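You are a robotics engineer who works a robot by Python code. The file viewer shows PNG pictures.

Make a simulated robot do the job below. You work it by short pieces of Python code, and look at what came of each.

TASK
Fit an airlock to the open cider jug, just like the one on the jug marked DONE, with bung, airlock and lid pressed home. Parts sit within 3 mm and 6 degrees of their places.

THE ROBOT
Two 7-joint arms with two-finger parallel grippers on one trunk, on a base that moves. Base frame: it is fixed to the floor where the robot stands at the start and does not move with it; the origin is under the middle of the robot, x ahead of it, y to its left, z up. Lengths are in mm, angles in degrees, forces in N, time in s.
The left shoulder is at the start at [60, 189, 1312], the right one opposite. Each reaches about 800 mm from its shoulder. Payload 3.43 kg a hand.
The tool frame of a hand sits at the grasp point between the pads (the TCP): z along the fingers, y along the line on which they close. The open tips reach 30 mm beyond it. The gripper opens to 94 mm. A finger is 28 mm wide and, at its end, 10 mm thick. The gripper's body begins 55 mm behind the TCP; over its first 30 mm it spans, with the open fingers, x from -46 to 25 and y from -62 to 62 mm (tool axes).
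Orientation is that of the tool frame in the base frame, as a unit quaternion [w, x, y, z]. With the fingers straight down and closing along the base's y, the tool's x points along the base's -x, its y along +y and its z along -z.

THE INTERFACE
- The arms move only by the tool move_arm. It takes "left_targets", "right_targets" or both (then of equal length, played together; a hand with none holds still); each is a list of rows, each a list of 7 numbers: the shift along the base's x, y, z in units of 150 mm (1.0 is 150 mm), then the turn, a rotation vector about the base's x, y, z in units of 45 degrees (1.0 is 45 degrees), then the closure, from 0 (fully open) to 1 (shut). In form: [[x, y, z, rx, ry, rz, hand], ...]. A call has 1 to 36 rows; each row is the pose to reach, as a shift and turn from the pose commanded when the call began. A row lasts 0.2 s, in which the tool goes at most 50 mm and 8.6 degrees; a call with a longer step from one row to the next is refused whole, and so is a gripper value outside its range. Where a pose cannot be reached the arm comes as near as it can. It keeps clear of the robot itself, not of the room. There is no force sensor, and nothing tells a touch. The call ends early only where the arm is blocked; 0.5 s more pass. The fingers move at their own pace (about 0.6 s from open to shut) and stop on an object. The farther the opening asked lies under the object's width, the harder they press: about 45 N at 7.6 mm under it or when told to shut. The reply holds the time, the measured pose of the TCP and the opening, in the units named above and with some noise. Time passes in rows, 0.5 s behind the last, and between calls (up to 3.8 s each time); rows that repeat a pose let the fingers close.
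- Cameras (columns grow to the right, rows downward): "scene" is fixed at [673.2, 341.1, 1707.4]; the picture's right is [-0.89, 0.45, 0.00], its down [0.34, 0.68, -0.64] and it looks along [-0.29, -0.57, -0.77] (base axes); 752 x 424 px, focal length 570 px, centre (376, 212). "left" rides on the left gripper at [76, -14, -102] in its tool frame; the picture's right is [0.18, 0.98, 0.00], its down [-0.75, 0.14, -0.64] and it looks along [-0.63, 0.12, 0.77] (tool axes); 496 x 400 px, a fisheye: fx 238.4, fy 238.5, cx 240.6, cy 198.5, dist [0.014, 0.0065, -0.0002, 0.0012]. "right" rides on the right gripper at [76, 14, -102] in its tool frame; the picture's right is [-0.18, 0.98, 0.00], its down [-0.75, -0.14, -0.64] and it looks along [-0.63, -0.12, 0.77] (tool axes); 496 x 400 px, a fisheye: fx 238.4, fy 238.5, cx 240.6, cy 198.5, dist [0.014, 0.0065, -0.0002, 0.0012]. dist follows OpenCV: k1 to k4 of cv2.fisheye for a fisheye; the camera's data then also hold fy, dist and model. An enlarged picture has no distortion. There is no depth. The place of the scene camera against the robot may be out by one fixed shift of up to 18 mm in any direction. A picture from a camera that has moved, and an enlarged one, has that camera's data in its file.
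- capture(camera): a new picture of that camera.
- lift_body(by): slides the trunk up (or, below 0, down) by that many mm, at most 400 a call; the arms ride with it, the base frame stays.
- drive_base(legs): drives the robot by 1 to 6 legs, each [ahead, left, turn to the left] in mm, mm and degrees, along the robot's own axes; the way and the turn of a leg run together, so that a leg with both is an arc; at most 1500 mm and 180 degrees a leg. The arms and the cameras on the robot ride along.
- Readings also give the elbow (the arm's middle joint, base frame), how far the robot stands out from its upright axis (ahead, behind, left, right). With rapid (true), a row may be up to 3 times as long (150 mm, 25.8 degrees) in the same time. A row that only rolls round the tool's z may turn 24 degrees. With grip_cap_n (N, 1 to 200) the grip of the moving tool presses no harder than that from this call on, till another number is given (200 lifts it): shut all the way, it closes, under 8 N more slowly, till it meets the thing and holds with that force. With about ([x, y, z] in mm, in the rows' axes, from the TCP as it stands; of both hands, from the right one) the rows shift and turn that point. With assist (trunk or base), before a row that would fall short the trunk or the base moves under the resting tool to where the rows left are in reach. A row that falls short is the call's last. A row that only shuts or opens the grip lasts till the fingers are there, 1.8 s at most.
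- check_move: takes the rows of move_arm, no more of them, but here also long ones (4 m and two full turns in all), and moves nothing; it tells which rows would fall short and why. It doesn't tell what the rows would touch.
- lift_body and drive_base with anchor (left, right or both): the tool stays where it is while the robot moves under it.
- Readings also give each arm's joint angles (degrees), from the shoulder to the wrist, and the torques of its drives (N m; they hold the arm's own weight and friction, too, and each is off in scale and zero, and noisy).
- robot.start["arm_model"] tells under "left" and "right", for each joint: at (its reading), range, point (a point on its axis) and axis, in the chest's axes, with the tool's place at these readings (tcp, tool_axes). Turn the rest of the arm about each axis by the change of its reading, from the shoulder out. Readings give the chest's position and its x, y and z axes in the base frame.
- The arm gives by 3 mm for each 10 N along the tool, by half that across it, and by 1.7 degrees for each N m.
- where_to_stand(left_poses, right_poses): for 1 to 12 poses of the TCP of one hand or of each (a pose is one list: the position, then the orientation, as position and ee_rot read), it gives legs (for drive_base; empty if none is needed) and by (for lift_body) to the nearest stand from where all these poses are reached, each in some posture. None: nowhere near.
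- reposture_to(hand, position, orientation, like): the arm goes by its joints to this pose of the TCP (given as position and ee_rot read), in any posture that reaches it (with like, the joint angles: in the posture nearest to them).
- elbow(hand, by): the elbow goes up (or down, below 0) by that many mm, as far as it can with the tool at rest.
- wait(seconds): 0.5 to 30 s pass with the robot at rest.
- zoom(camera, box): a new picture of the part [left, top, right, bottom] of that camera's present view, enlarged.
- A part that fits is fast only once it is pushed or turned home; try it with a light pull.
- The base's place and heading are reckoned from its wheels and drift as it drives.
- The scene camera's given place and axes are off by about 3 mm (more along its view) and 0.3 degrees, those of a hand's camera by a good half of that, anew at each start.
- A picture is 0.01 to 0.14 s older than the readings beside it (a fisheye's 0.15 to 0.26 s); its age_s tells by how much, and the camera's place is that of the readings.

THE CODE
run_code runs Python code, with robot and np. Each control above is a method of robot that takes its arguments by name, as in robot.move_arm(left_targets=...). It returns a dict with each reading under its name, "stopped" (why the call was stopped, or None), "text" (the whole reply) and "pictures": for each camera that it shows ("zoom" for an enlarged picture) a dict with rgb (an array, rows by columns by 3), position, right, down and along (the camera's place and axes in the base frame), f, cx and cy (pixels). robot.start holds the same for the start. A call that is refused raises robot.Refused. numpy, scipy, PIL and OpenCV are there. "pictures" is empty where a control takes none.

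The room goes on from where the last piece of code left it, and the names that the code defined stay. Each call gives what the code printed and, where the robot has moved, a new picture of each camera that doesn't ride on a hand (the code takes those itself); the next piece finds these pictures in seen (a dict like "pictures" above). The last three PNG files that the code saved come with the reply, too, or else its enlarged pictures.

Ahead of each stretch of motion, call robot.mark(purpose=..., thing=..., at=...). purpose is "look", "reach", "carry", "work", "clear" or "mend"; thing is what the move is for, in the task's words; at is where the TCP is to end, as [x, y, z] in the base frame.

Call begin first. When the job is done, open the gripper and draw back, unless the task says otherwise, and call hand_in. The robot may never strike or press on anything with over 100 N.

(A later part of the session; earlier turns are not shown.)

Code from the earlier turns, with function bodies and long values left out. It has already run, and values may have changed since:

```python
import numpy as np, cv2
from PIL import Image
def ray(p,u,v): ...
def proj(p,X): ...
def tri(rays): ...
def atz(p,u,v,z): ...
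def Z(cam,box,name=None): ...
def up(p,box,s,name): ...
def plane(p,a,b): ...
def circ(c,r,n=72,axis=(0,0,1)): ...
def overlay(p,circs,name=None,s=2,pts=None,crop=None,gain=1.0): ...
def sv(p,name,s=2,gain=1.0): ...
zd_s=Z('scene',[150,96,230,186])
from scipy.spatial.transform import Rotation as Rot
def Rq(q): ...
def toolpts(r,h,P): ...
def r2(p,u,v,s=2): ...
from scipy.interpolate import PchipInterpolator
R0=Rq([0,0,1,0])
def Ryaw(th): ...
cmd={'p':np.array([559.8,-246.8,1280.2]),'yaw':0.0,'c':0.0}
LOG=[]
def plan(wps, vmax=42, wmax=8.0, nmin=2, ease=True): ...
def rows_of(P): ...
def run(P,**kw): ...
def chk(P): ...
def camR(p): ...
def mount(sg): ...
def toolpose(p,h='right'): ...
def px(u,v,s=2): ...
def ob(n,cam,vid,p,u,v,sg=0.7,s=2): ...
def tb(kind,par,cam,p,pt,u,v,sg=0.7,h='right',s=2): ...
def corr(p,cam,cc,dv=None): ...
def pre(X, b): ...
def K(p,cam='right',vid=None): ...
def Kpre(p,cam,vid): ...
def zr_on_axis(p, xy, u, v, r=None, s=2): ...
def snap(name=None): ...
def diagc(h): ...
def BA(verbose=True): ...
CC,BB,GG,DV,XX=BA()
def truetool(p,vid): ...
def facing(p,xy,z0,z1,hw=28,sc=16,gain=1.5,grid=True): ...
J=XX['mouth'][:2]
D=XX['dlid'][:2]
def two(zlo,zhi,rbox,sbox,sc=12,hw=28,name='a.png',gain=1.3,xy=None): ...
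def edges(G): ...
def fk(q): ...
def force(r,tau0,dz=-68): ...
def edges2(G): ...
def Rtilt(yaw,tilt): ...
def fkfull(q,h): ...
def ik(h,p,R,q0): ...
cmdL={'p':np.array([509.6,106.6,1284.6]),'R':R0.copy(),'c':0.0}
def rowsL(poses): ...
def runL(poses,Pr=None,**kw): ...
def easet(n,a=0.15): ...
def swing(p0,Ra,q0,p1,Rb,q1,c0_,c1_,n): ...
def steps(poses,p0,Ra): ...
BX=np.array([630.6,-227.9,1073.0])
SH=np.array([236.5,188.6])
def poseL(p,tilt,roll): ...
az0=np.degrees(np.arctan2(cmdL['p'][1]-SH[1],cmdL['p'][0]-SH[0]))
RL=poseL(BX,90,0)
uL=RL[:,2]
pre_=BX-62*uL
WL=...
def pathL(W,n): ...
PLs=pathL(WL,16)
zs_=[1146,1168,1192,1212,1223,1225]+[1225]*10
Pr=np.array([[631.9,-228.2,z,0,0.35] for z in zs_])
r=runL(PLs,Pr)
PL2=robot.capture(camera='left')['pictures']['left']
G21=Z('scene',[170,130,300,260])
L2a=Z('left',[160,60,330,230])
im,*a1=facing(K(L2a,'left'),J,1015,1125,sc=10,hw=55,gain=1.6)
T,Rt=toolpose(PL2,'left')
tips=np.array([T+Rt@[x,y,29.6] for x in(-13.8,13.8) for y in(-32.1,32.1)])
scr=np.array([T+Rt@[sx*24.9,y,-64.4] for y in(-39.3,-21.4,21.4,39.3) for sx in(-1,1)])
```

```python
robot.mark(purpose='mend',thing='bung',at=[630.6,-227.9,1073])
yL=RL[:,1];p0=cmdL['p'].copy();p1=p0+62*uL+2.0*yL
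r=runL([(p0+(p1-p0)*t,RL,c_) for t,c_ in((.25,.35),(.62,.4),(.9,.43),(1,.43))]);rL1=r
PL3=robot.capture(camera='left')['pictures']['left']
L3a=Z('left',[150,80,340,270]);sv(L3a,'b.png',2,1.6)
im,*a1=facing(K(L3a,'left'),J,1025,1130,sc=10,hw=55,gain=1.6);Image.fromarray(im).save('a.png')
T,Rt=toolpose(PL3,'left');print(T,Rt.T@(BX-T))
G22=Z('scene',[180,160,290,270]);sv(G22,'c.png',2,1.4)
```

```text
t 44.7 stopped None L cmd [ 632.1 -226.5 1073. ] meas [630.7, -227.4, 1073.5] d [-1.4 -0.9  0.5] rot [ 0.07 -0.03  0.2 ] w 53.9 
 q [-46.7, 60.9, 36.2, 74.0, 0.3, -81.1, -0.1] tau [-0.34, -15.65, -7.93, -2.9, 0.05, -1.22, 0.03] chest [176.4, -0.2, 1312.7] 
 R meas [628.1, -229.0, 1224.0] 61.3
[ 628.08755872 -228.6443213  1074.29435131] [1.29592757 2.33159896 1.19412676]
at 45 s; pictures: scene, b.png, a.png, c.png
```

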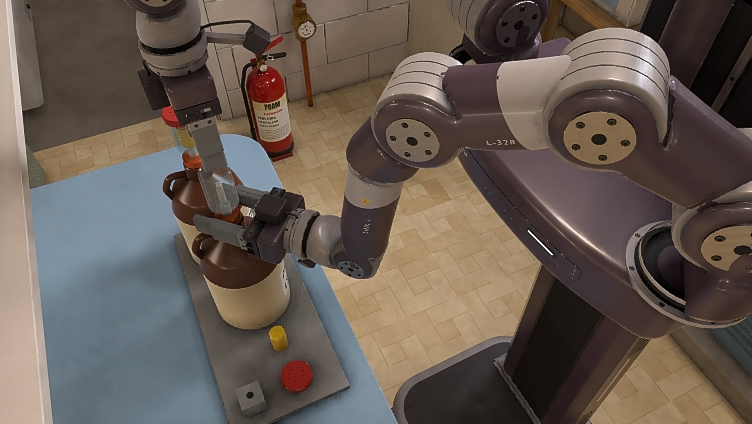

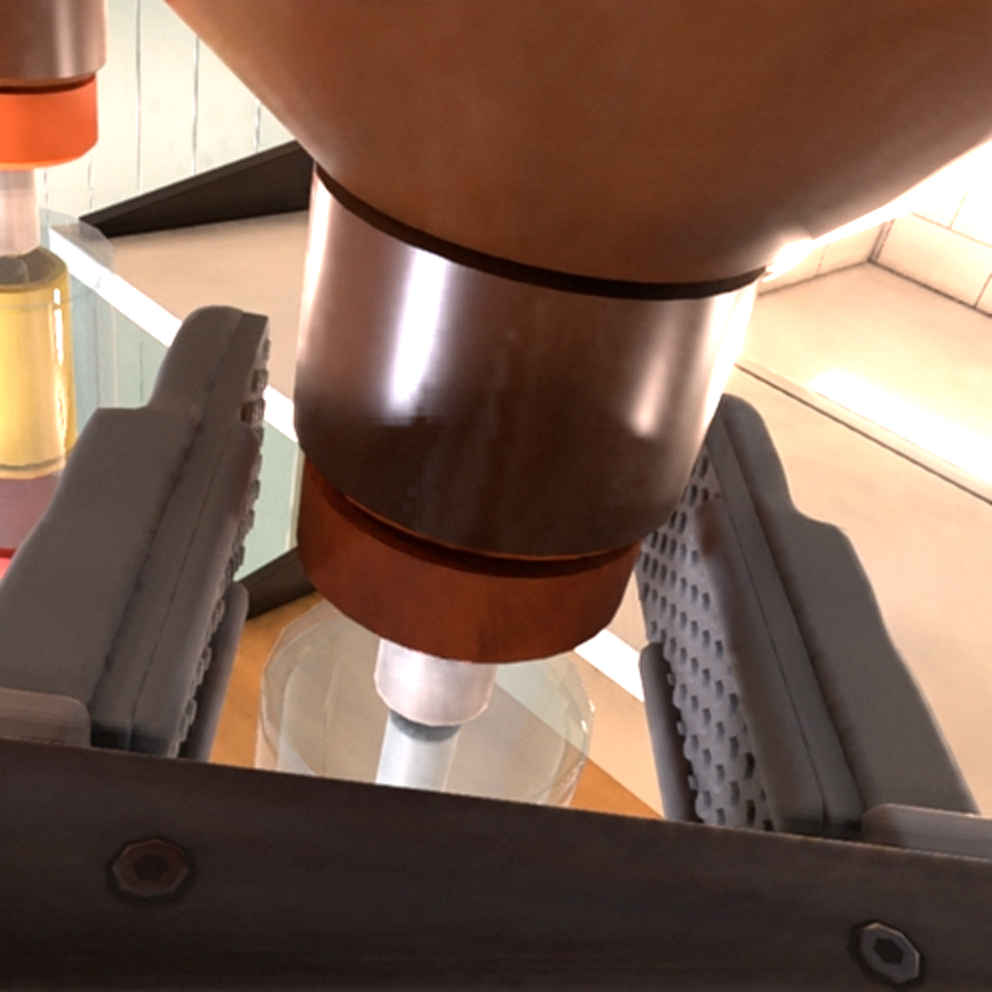

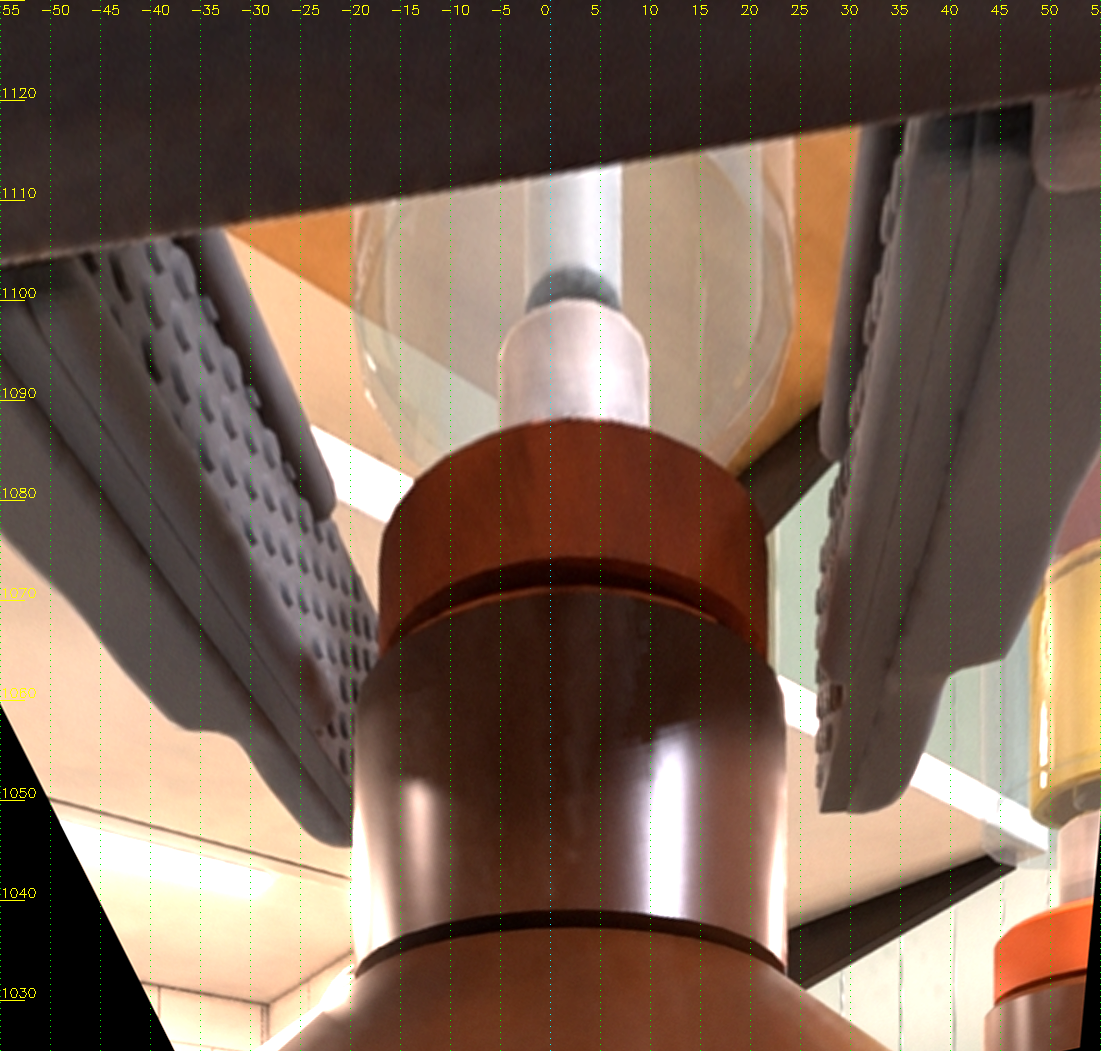

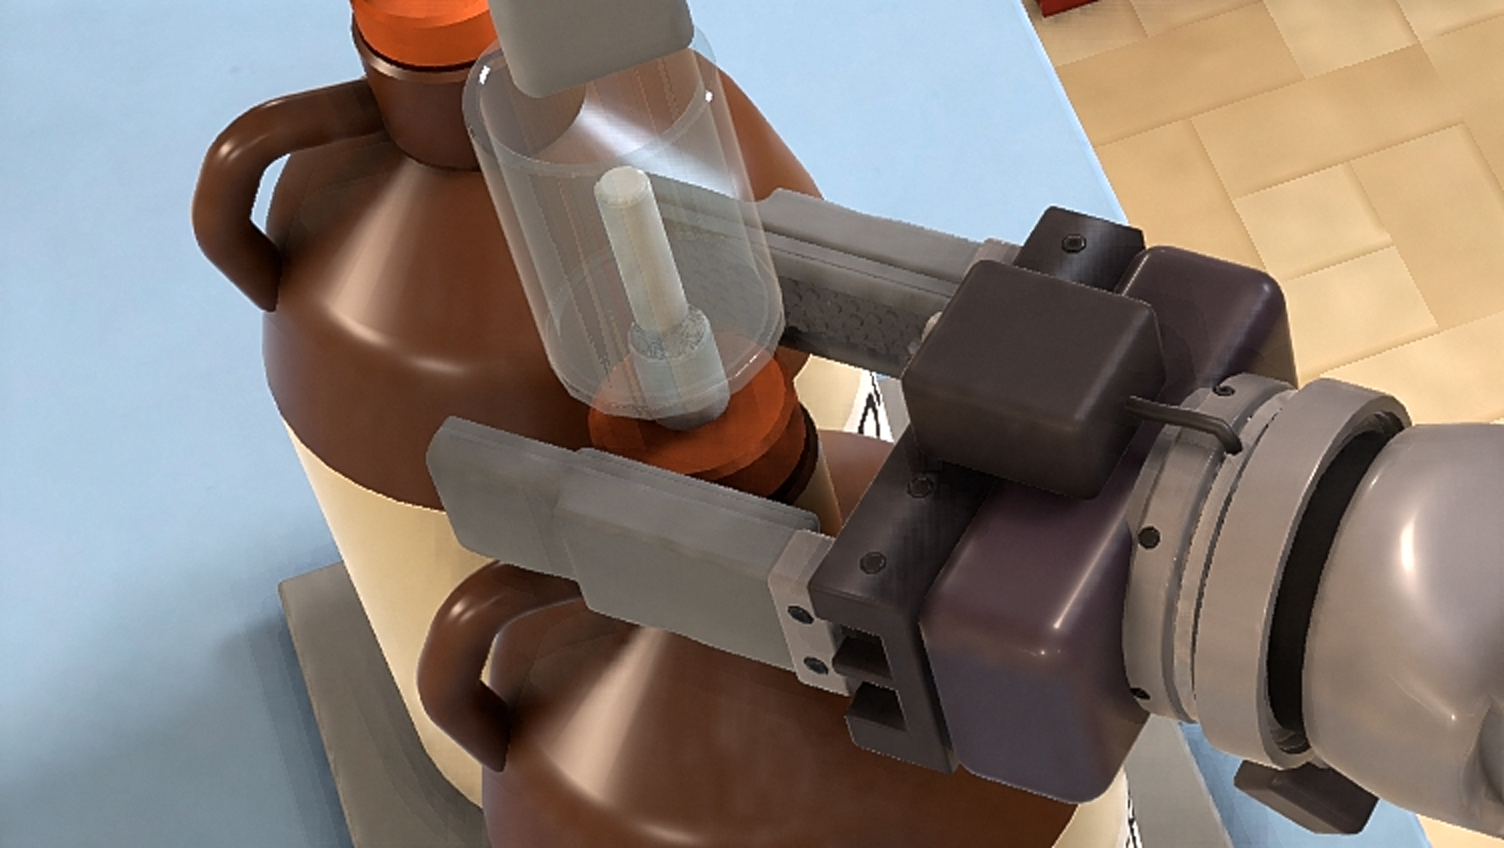

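```python
def forceL(r,tau0):
    pts,ax,tcp,Rt=fkfull(r['left_joint angles'],'left');X=tcp+[0,0,-10]
    Jm=np.array([np.cross(ax[i],(X-pts[i])/1000) for i in range(7)])
    dt=np.array(r['left_joint torques'])-tau0;w=np.array([1,1,1,1,2,2,1])
    return np.linalg.lstsq(Jm*w[:,None],dt*w,rcond=None)[0].round(1)
tL0=np.array(rL1['left_joint torques'])
robot.mark(purpose='mend',thing='bung',at=[630.6,-227.9,1074])
pg=cmdL['p']-0.7*yL+[0,0,0.9]
r=runL([(pg,RL,.48),(pg,RL,1.0)]);print(forceL(r,tL0))
L4=Z('left',[150,80,340,270])
if 33<r['left_gripper_width']<39.5:
    robot.mark(purpose='work',thing='bung',at=[630.6,-227.9,1074])
    r=runL([(pg-[0,0,d],RL,1.0) for d in(2,4.5,6.5,6.5)]);print(forceL(r,tL0))
L5=Z('left',[150,80,340,270])
im1,*_=facing(K(L4,'left'),J,1025,1115,sc=9,hw=40,gain=1.7);im2,*_=facing(K(L5,'left'),J,1025,1115,sc=9,hw=40,gain=1.7)
Image.fromarray(np.hstack([im1,im2])).save('a.png')
G23=Z('scene',[180,160,290,270]);sv(G23,'c.png',2,1.4)
```

```text
t 45.7 stopped None L cmd [ 631.5 -227.  1073.9] meas [630.9, -229.4, 1074.0] d [-0.6 -2.4  0.1] rot [0.32 0.13 0.02] w 40.6 
 q [-46.8, 60.7, 36.2, 74.1, 0.4, -80.8, -0.2] tau [-1.26, -15.52, -7.94, -2.4, -0.46, -1.12, 0.13] chest [176.9, -0.0, 1312.7] 
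 R meas [628.2, -228.8, 1224.1] 61.3
[-1.7 -1.  -0.2]
at 46 s; pictures: scene, a.png, c.png
```

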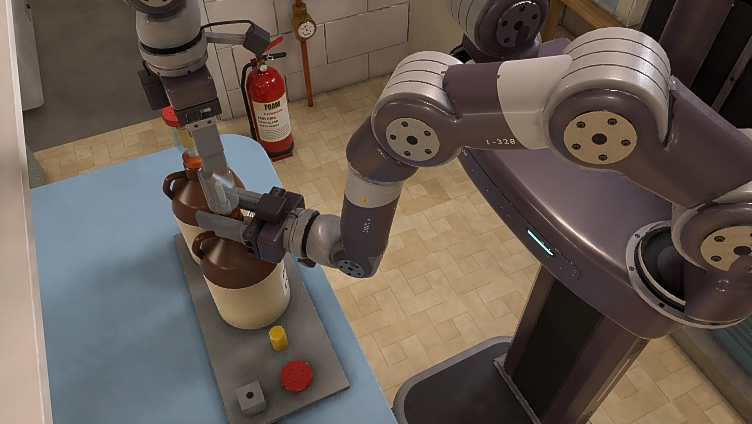

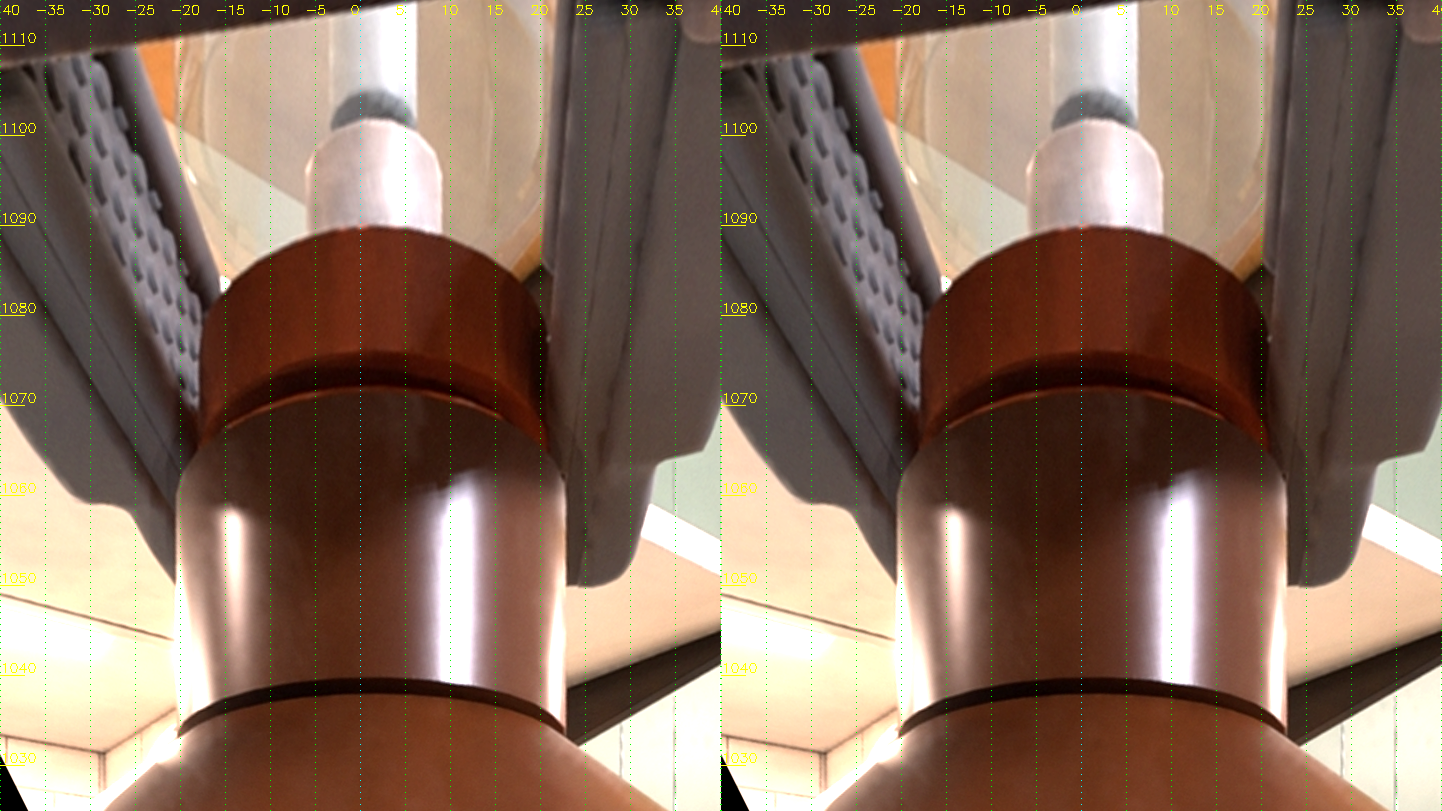

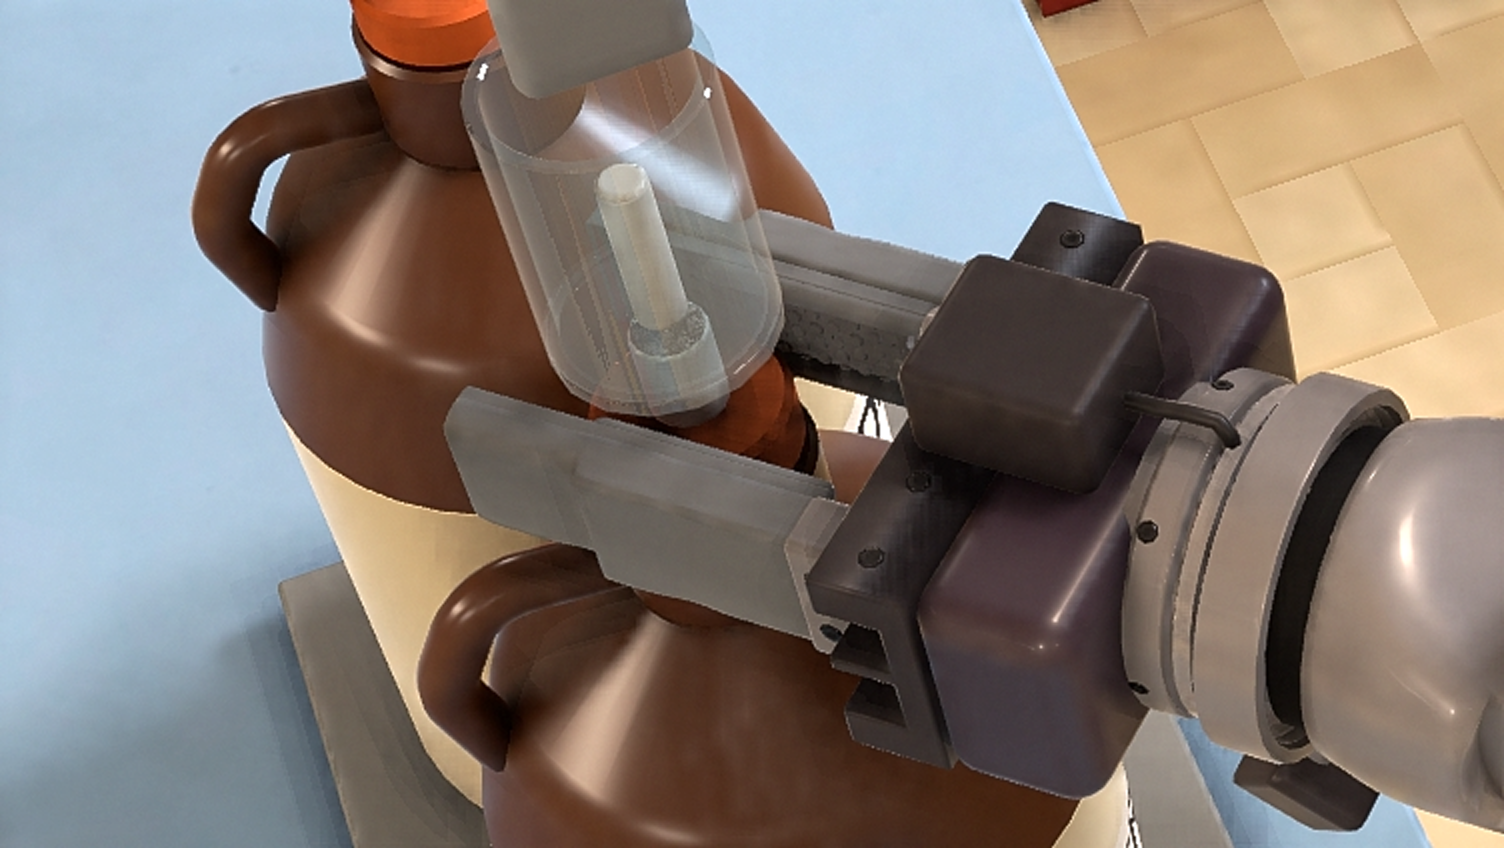

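```python
robot.mark(purpose='work',thing='bung',at=[630.6,-227.9,1073])
pg=pg+0.2*yL
r=runL([(pg-[0,0,d],RL,1.0) for d in(2.5,5,7.5,7.5)]);print(forceL(r,tL0))
L5=Z('left',[150,80,340,270])
im1,*_=facing(K(L3a,'left'),J,1025,1115,sc=9,hw=40,gain=1.7);im2,*_=facing(K(L5,'left'),J,1025,1115,sc=9,hw=40,gain=1.7)
Image.fromarray(np.hstack([im1,im2])).save('a.png')
G24=Z('scene',[180,160,290,270]);sv(G24,'c.png',2,1.4)
```

```text
t 46.6 stopped None L cmd [ 631.7 -226.9 1066.4] meas [630.0, -228.5, 1073.4] d [-1.7 -1.6  7. ] rot [ 0.07 -0.03  0.2 ] w 40.6 
 q [-46.6, 61.5, 36.0, 73.4, 0.2, -80.9, -0.3] tau [-0.43, -8.51, -3.5, 0.23, -0.21, 1.07, 0.16] chest [175.5, -2.2, 1314.2] 
 R meas [629.8, -228.6, 1225.0] 61.3
[  0.4  -1.2 -12. ]
at 47 s; pictures: scene, a.png, c.png
```

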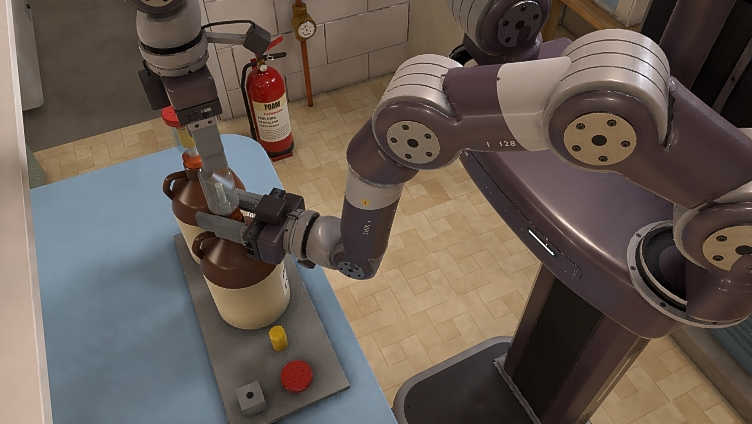

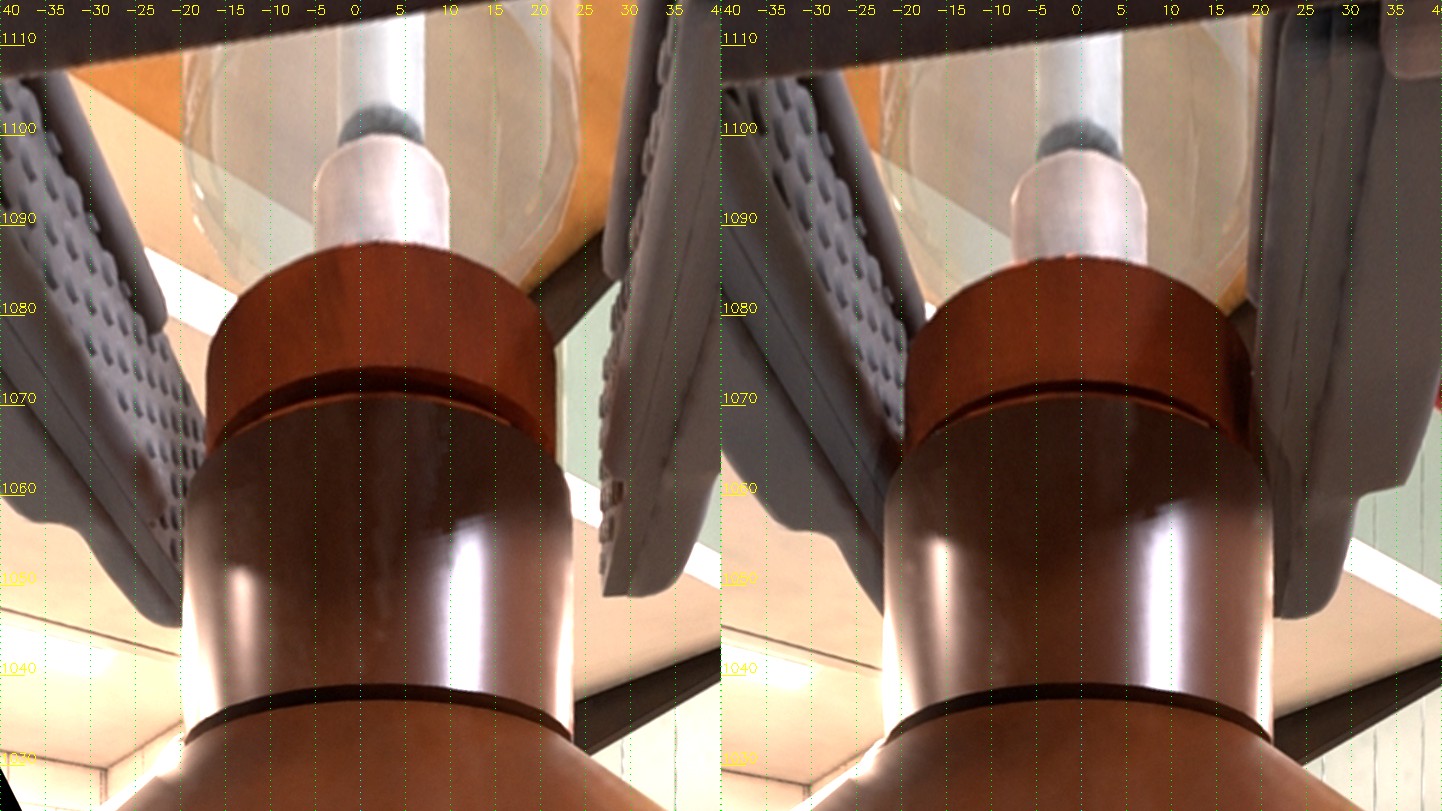

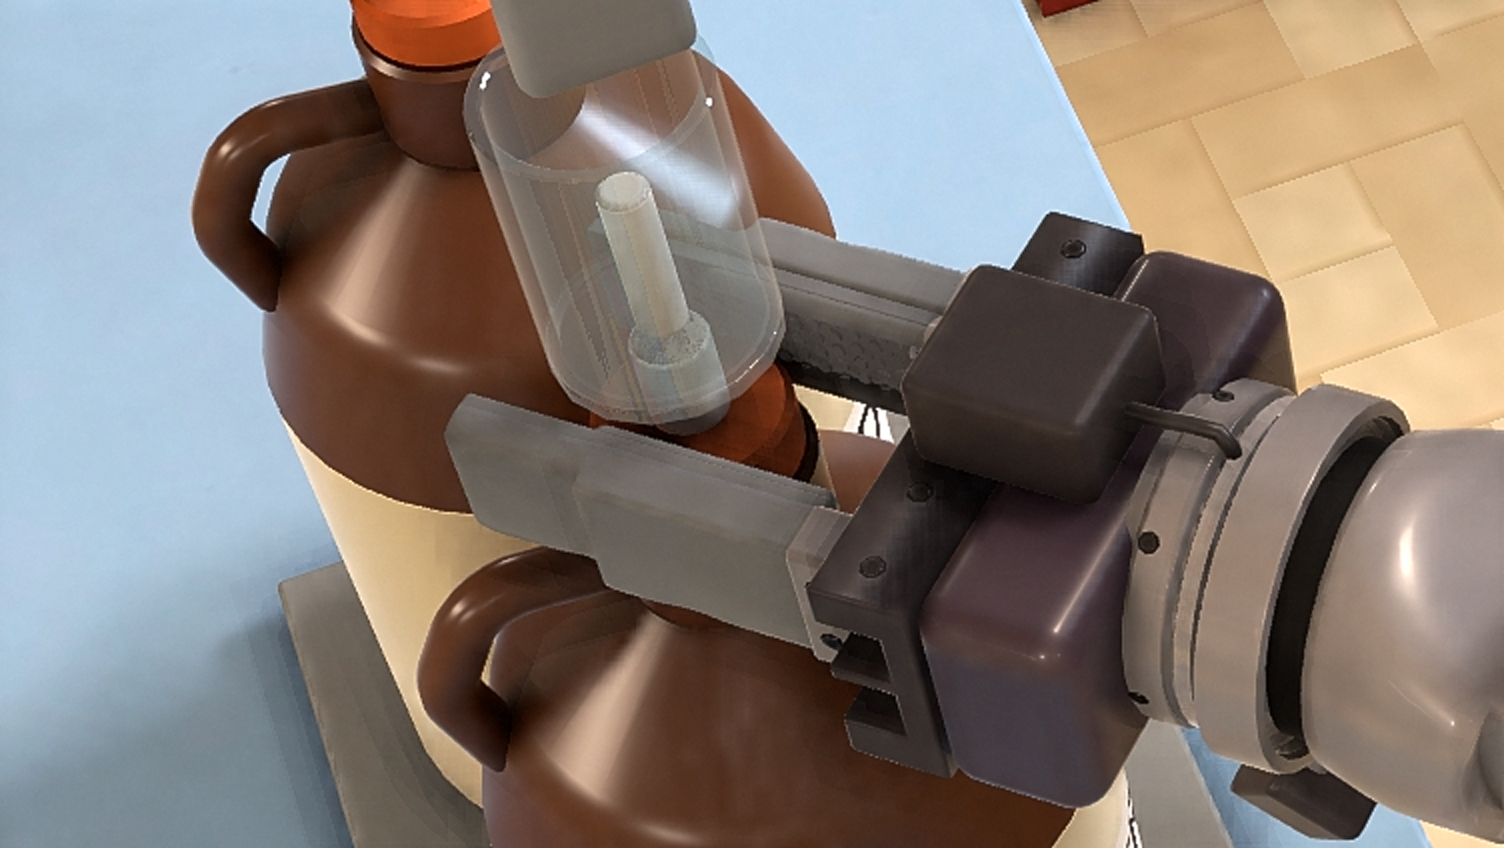

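```python
print('resting after release:',edges2(G21))
r=runL([(pg-[0,0,d],RL,1.0) for d in(10,12.5,14.5,14.5)]);print(forceL(r,tL0))
L6=Z('left',[150,80,340,270])
im1,*_=facing(K(L5,'left'),J,1025,1115,sc=9,hw=40,gain=1.7);im2,*_=facing(K(L6,'left'),J,1025,1115,sc=9,hw=40,gain=1.7)
Image.fromarray(np.hstack([im1,im2])).save('a.png')
G25=Z('scene',[180,160,290,270])
ims=[facing(K(G,'scene'),J,1085,1180,sc=7,hw=25,gain=1.5)[0] for G in(G22,G23,G24,G25)]
Image.fromarray(np.hstack(ims)).save('b.png')
```

```text
resting after release: bung x -0.75  neck right 19.85  neck foot z 1003.39  bung low z 1037.01
t 47.5 stopped None L cmd [ 631.7 -226.9 1059.4] meas [629.9, -228.4, 1073.4] d [-1.8 -1.5 14. ] rot [-0.53 -0.83  0.27] w 40.6 
 q [-46.6, 62.5, 35.8, 72.3, 0.2, -81.5, -0.3] tau [-1.66, -0.35, 2.6, 4.31, -0.6, 4.1, 0.14] chest [174.5, 2.1, 1313.5] 
 R meas [627.8, -226.5, 1226.6] 61.3
[ -0.6  -3.1 -26.6]
at 48 s; pictures: scene, a.png, b.png
```

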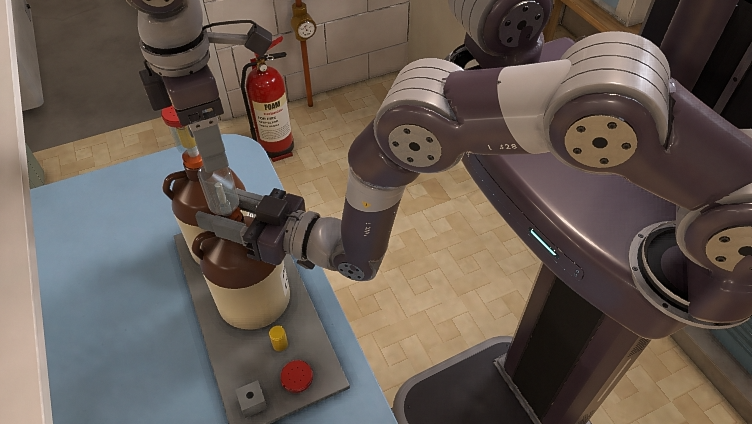

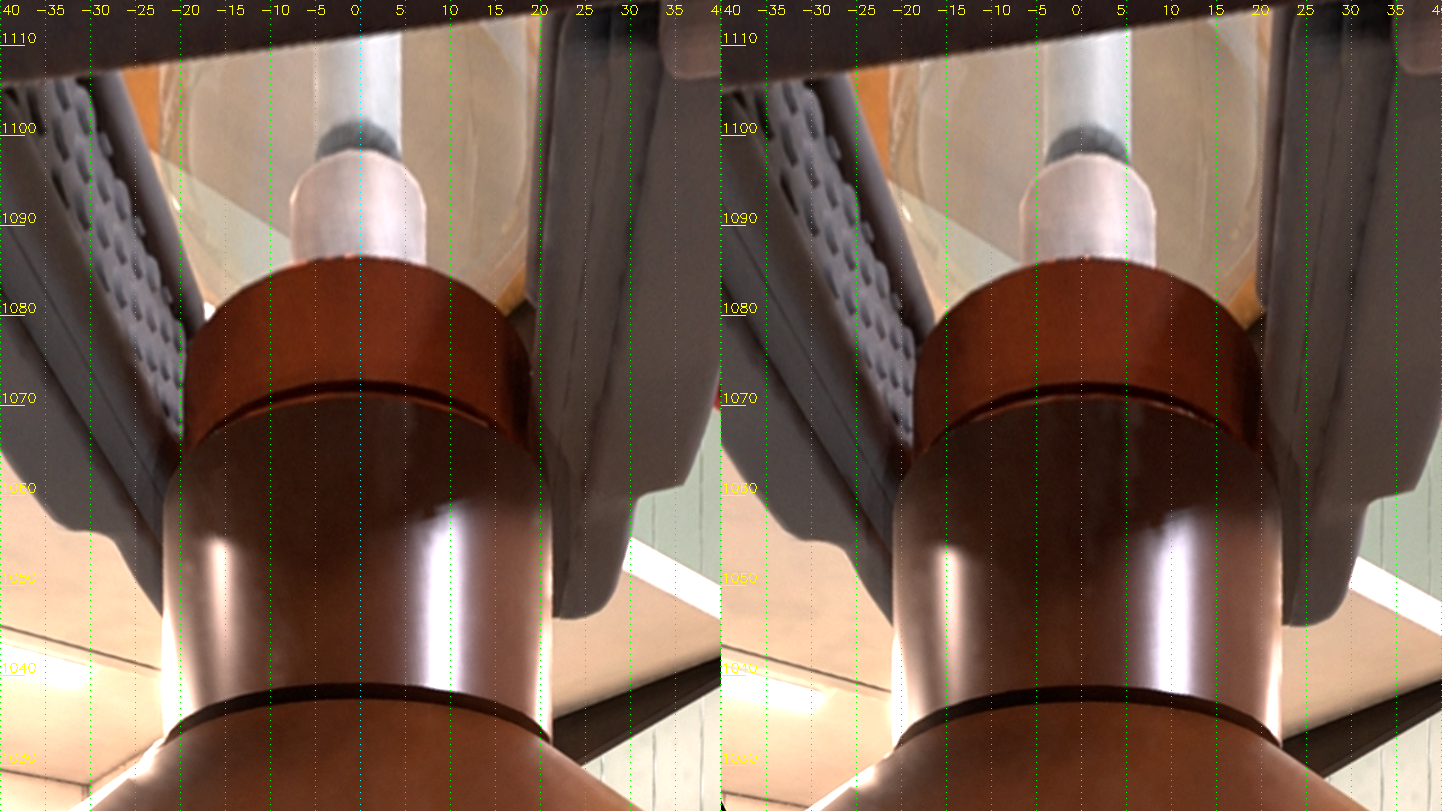

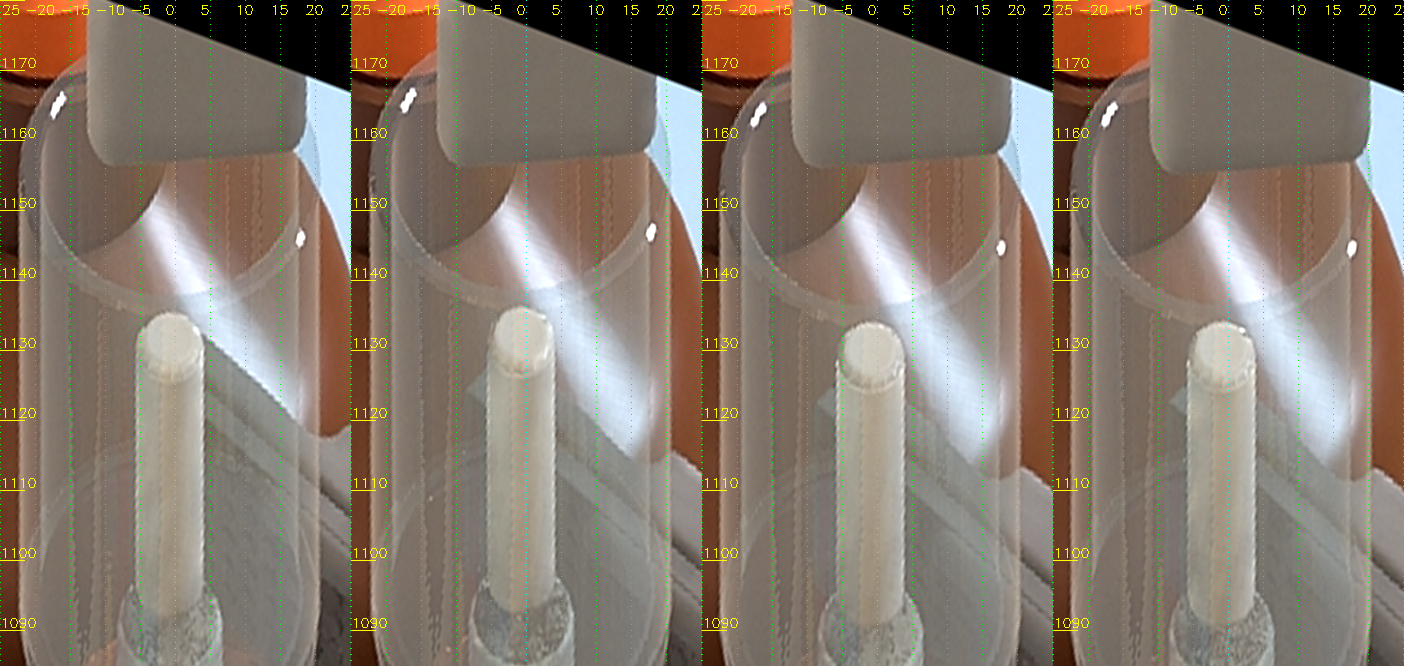

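```python
robot.mark(purpose='work',thing='bung',at=[630.6,-227.9,1073])
pz=lambda z:np.array([pg[0],pg[1],z])
r=runL([(pz(z),RL,1.0) for z in(1062.5,1066.5,1070,1072.3,1073.7)]);print(forceL(r,tL0))
L7=Z('left',[150,80,340,270])
im1,*_=facing(K(L6,'left'),J,1025,1115,sc=9,hw=40,gain=1.7);im2,*_=facing(K(L7,'left'),J,1025,1115,sc=9,hw=40,gain=1.7)
Image.fromarray(np.hstack([im1,im2])).save('a.png')
G26=Z('scene',[180,160,290,270])
ims=[facing(K(G,'scene'),J,1085,1180,sc=7,hw=25,gain=1.5)[0] for G in(G22,G24,G25,G26)]
Image.fromarray(np.hstack(ims)).save('b.png')
```

```text
t 48.8 stopped None L cmd [ 631.7 -226.9 1073.7] meas [629.9, -228.4, 1073.4] d [-1.8 -1.5 -0.3] rot [ 0.26 -0.02  0.02] w 40.6 
 q [-46.6, 60.9, 36.4, 73.9, 0.2, -81.3, -0.2] tau [-0.35, -17.65, -8.59, -2.89, 0.07, -2.19, 0.08] chest [177.3, -3.2, 1313.7] 
 R meas [629.9, -229.4, 1225.8] 61.3
[-3.4  3.7  5.3]
at 49 s; pictures: scene, a.png, b.png
```

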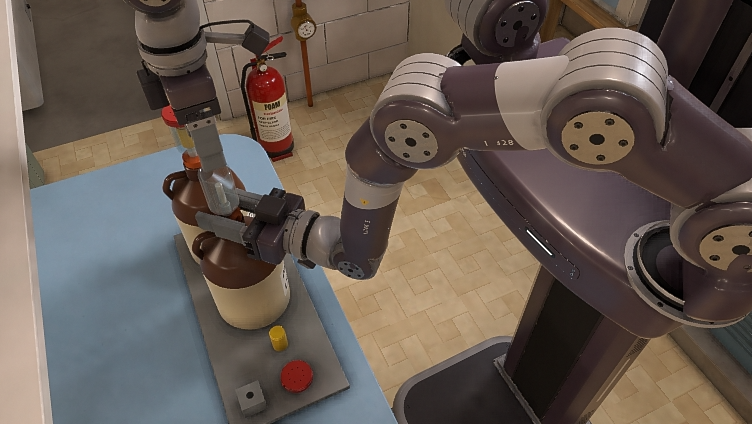

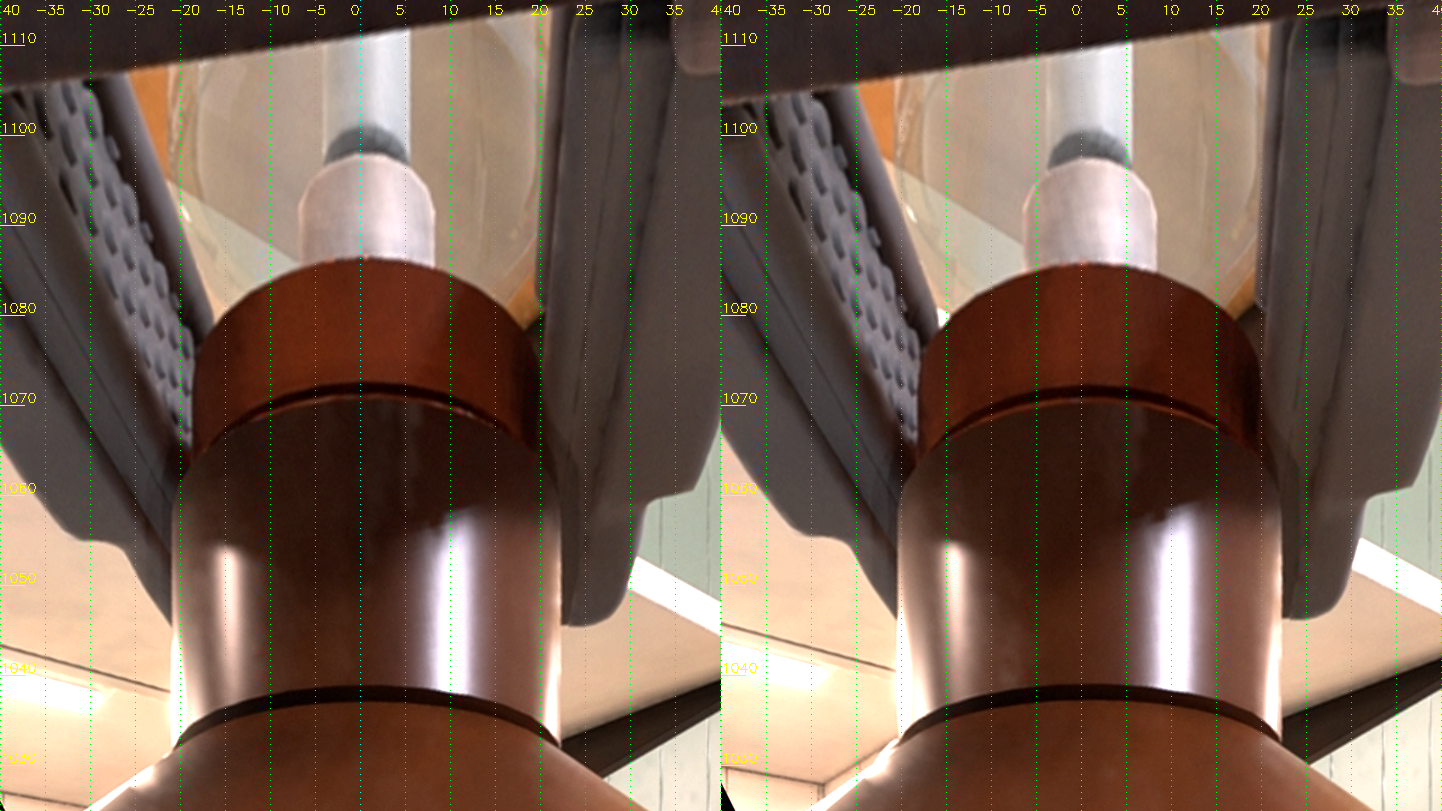

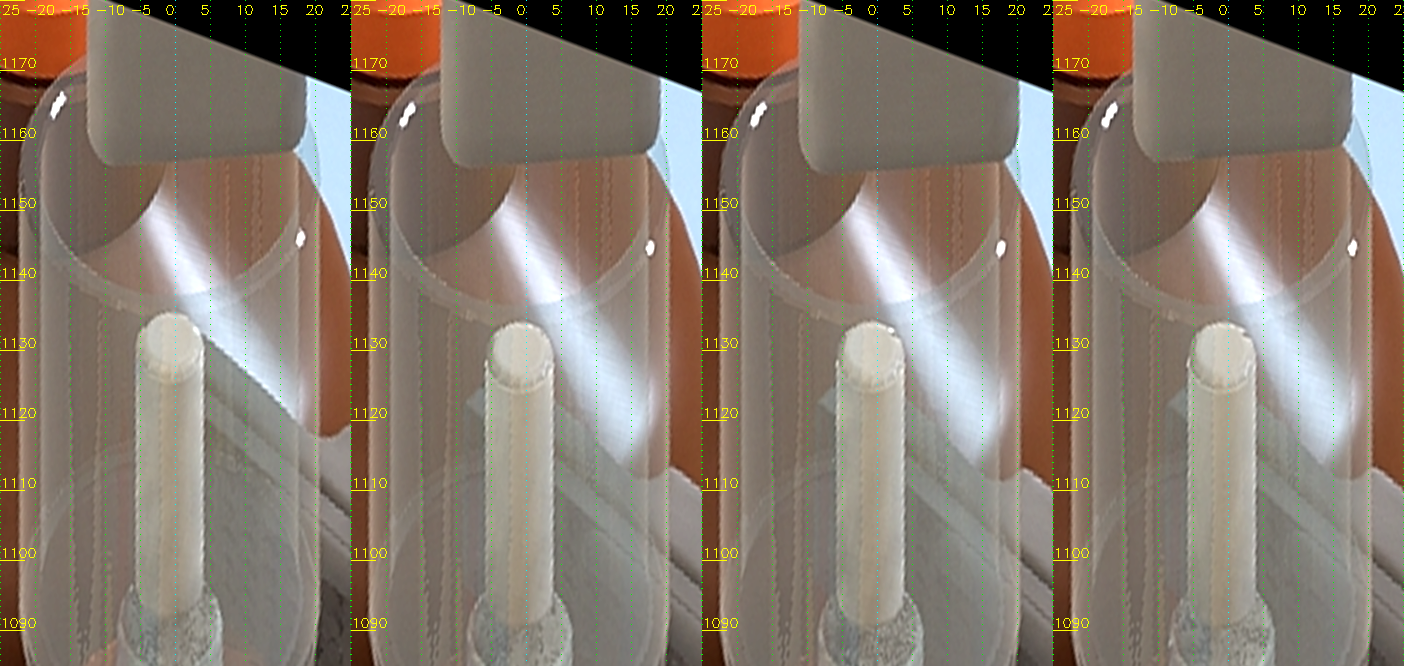

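```python
robot.mark(purpose='clear',thing='bung',at=[510,107,1285])
pn=pz(1072.2)+0.4*uL
r=runL([(pn,RL,1.0),(pn,RL,0.33)])
WB=np.array([[*pn,90,0,.33],[*(BX-50*uL+1.2*yL),90,0,.33],[*(BX-92*uL),88,0,.33],[572,-115,1098,72,0,.28],[575,-15,1180,35,az0*.5,.15],[509.6,106.6,1284.6,0,az0,0]])
PB=pathL(WB,18);print(steps(PB,cmdL['p'],cmdL['R']))
print([p.round(0).tolist() for p,_,_ in PB[:6]])
t=robot.check_move(left_targets=rowsL(PB))['text'];print(t)
if 'every row' in t: r=runL(PB)
G27=Z('scene',[190,170,265,245]);print(edges2(G27))
G27b=Z('scene',[175,140,275,240])
im1,*_=facing(K(G27b,'scene'),J,1020,1180,sc=8,hw=30);im2,*_=facing(K(zd_s,'scene'),D,1020,1180,sc=8,hw=30)
Image.fromarray(np.hstack([im1,im2])).save('a.png')
```

```text
t 49.7 stopped None L cmd [ 632.  -227.2 1072.2] meas [630.2, -228.1, 1072.5] d [-1.8 -0.9  0.3] rot [0.32 0.13 0.02] w 63.1 
 q [-46.6, 61.0, 36.4, 73.8, 0.1, -81.1, -0.2] tau [-0.27, -16.08, -8.0, -2.56, -0.01, -1.23, 0.04] chest [178.0, -1.8, 1314.0] 
 R meas [629.7, -229.2, 1225.5] 61.3
(np.float64(40.379275933301244), np.float64(7.740156918479196))
[[625.0, -220.0, 1072.0], [604.0, -198.0, 1073.0], [574.0, -171.0, 1073.0], [568.0, -149.0, 1075.0], [570.0, -131.0, 1086.0], [572.0, -113.0, 1099.0]]
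every row is in reach
t 53.9 stopped None L cmd [ 509.6  106.6 1284.6] meas [509.0, 108.0, 1284.1] d [-0.6  1.4 -0.5] rot [ 0.    0.   -0.23] w 93.9 
 q [-16.3, 0.6, 4.1, 122.9, 0.1, 52.5, 16.1] tau [0.27, -6.27, -6.46, -4.94, 0.04, 0.03, 0.02] chest [176.3, 0.5, 1312.9] 
 R meas [628.9, -227.7, 1225.6] 61.3
bung x -0.90  neck right 20.05  neck foot z 1003.68  bung low z 1035.46
at 54 s; pictures: scene, a.png
```

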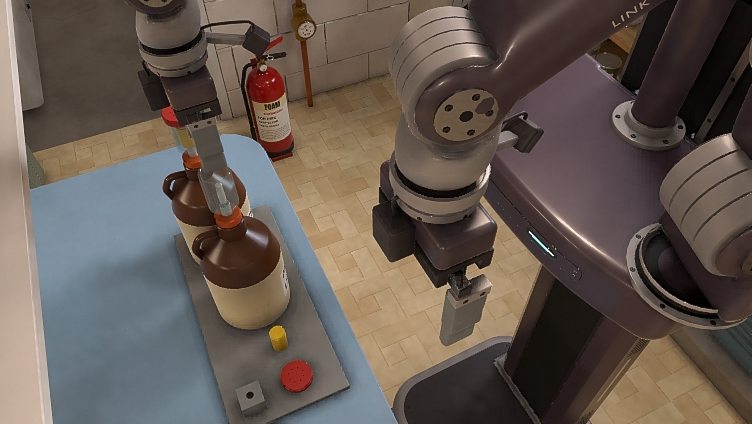

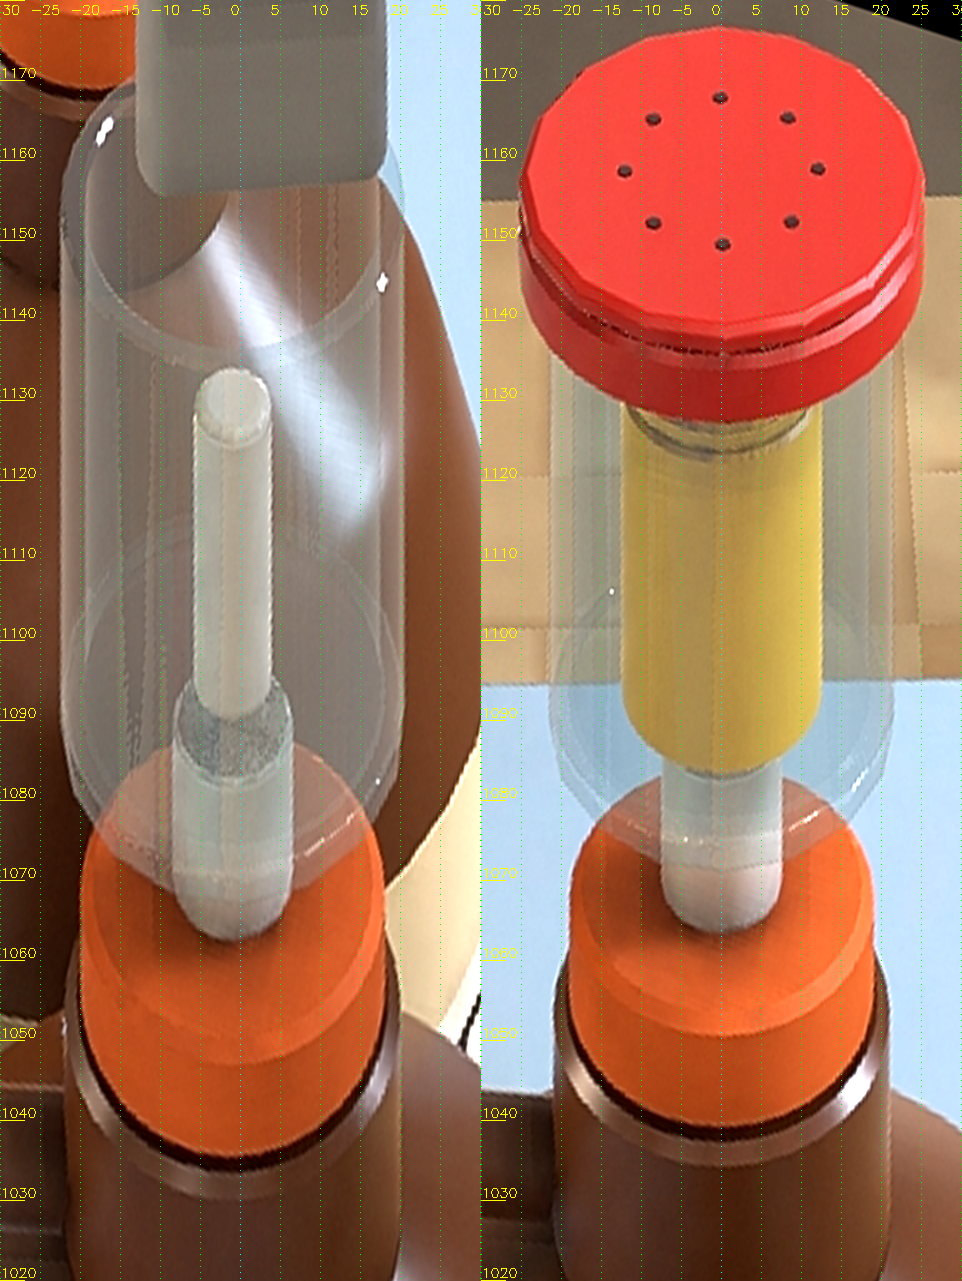

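```python
cmd['tilt']=0.0
def cmdR(): return Rtilt(cmd['yaw'],cmd['tilt'])
def plan6(wps,vmax=42,wmax=7.6,a=0.12):
    W=np.array([[*cmd['p'],cmd['yaw'],cmd['tilt'],cmd['c']]]+[list(w) for w in wps],float)
    d=np.maximum(np.maximum(np.linalg.norm(np.diff(W[:,:3],axis=0),axis=1)/vmax,np.linalg.norm(np.diff(W[:,3:5],axis=0),axis=1)/wmax),0.05)
    s=np.r_[0,np.cumsum(d)];f=PchipInterpolator(s,W,axis=0);n=max(2,int(np.ceil(s[-1])))
    while True:
        P=f(easet(n,a)*s[-1]);dp,da=steps([(p[:3],Rtilt(p[3],p[4]),0) for p in P],cmd['p'],cmdR())
        if dp<=min(49,vmax*1.15) and da<=8.45: return P
        n+=1
def rows6(P): return [[*map(float,(np.array(p[:3])-cmd['p'])/150),*map(float,Rot.from_matrix(Rtilt(p[3],p[4])@cmdR().T).as_rotvec(degrees=True)/45),float(np.clip(p[5],0,1))] for p in P]
def run6(P,**kw):
    r=robot.move_arm(right_targets=rows6(P),**kw);p=P[-1]
    cmd.update(p=np.array(p[:3],float),yaw=float(p[3]),tilt=float(p[4]),c=float(p[5]))
    e=Rot.from_matrix(Rq(r['right_ee_rot'])@cmdR().T).as_rotvec(degrees=True)
    print('t',r['time_s'],'stopped',r['stopped'],'rows',len(P),'cmd',cmd['p'].round(1),'meas',r['right_position'],'d',(np.array(r['right_position'])-cmd['p']).round(1),'rot',e.round(2),'w',r['right_gripper_width'],'\n q',r['right_joint angles'],'tau',r['right_joint torques'])
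    if r['stopped']:print(r['text'])
    LOG.append((dict(cmd),r));return r
def snap6(name=None):
    p=robot.capture(camera='right')['pictures']['right'];T,Rt=toolpose(p)
    print(' cam TCP',T.round(1),'minus cmd',(T-cmd['p']).round(1))
    if name: sv(p,name,2,1.3)
    return p,T,Rt
be=13;RF=Rtilt(-90,be);Fp=XX['float']
gripF=Fp+[0,0,-6.5]
TF=gripF-RF@[3,0,29.6];print(TF)
o=np.array([1.8,0,-1.0])
wp=[(628,-165,1208,-20,2,.4),(623,-112,1110,-58,8,.47),(TF[0],TF[1]+8,990,-85,12,.5),(TF[0],TF[1]+1,935,-90,be,.5),(*(TF+[0,0,3]),-90,be,.5)]
P=plan6([(*(np.array(w[:3])+o),*w[3:]) for w in wp],vmax=40)
def jugclear(X):
    rr=np.linalg.norm(X[:,:2]-BX[:2],axis=1);z=X[:,2]
    prof=np.interp(z,[831,990,1005,1032,1160,1161],[63,63,56,23,23,-1e3]);return (rr-prof).min()
def hull(p,R,c_):
    hw=47*(1-c_)
    pts=[[x,y,z] for x in(-15,15) for y in(-hw-16,hw+16) for z in(30,0,-50)]+[[x,y,z] for x in(-26,0,26) for y in(-48,-24,0,24,48) for z in(-55,-100)]+[[-46,y,z] for y in(-18,0,18) for z in(-58,-100)]+[[x,y,z] for x in(60,100) for y in(-5,35) for z in(-88,-125)]
    return p+np.array(pts)@R.T
for p in P:print(p.round(0)[:5],'clear',round(jugclear(hull(p[:3],Rtilt(p[3],p[4]),p[5]))))
t=robot.check_move(right_targets=rows6(P))['text'];print(t)
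```

```text
[ 620.5918566  -123.01512594  896.58454581]
[ 632. -221. 1224.   -2.    0.] clear 1007
[ 6.310e+02 -2.000e+02  1.221e+03 -8.000e+00  1.000e+00] clear 1005
[ 6.300e+02 -1.770e+02  1.213e+03 -1.500e+01  1.000e+00] clear 1004
[ 630. -161. 1204.  -22.    2.] clear 1014
[ 629. -146. 1191.  -29.    3.] clear 260
[ 628. -133. 1174.  -37.    4.] clear 30
[ 627. -122. 1154.  -44.    6.] clear 43
[ 626. -115. 1132.  -51.    7.] clear 54
[ 625. -112. 1108.  -58.    8.] clear 61
[ 624. -112. 1081.  -66.    9.] clear 53
[ 623. -113. 1048.  -74.   10.] clear 55
[ 623. -114. 1013.  -81.   11.] clear 35
[ 622. -116.  977.  -86.   12.] clear 36
[ 622. -122.  939.  -90.   13.] clear 19
[ 622. -123.  909.  -90.   13.] clear 11
[ 622. -123.  899.  -90.   13.] clear 11
every row is in reach
at 54 s; pictures: scene
```

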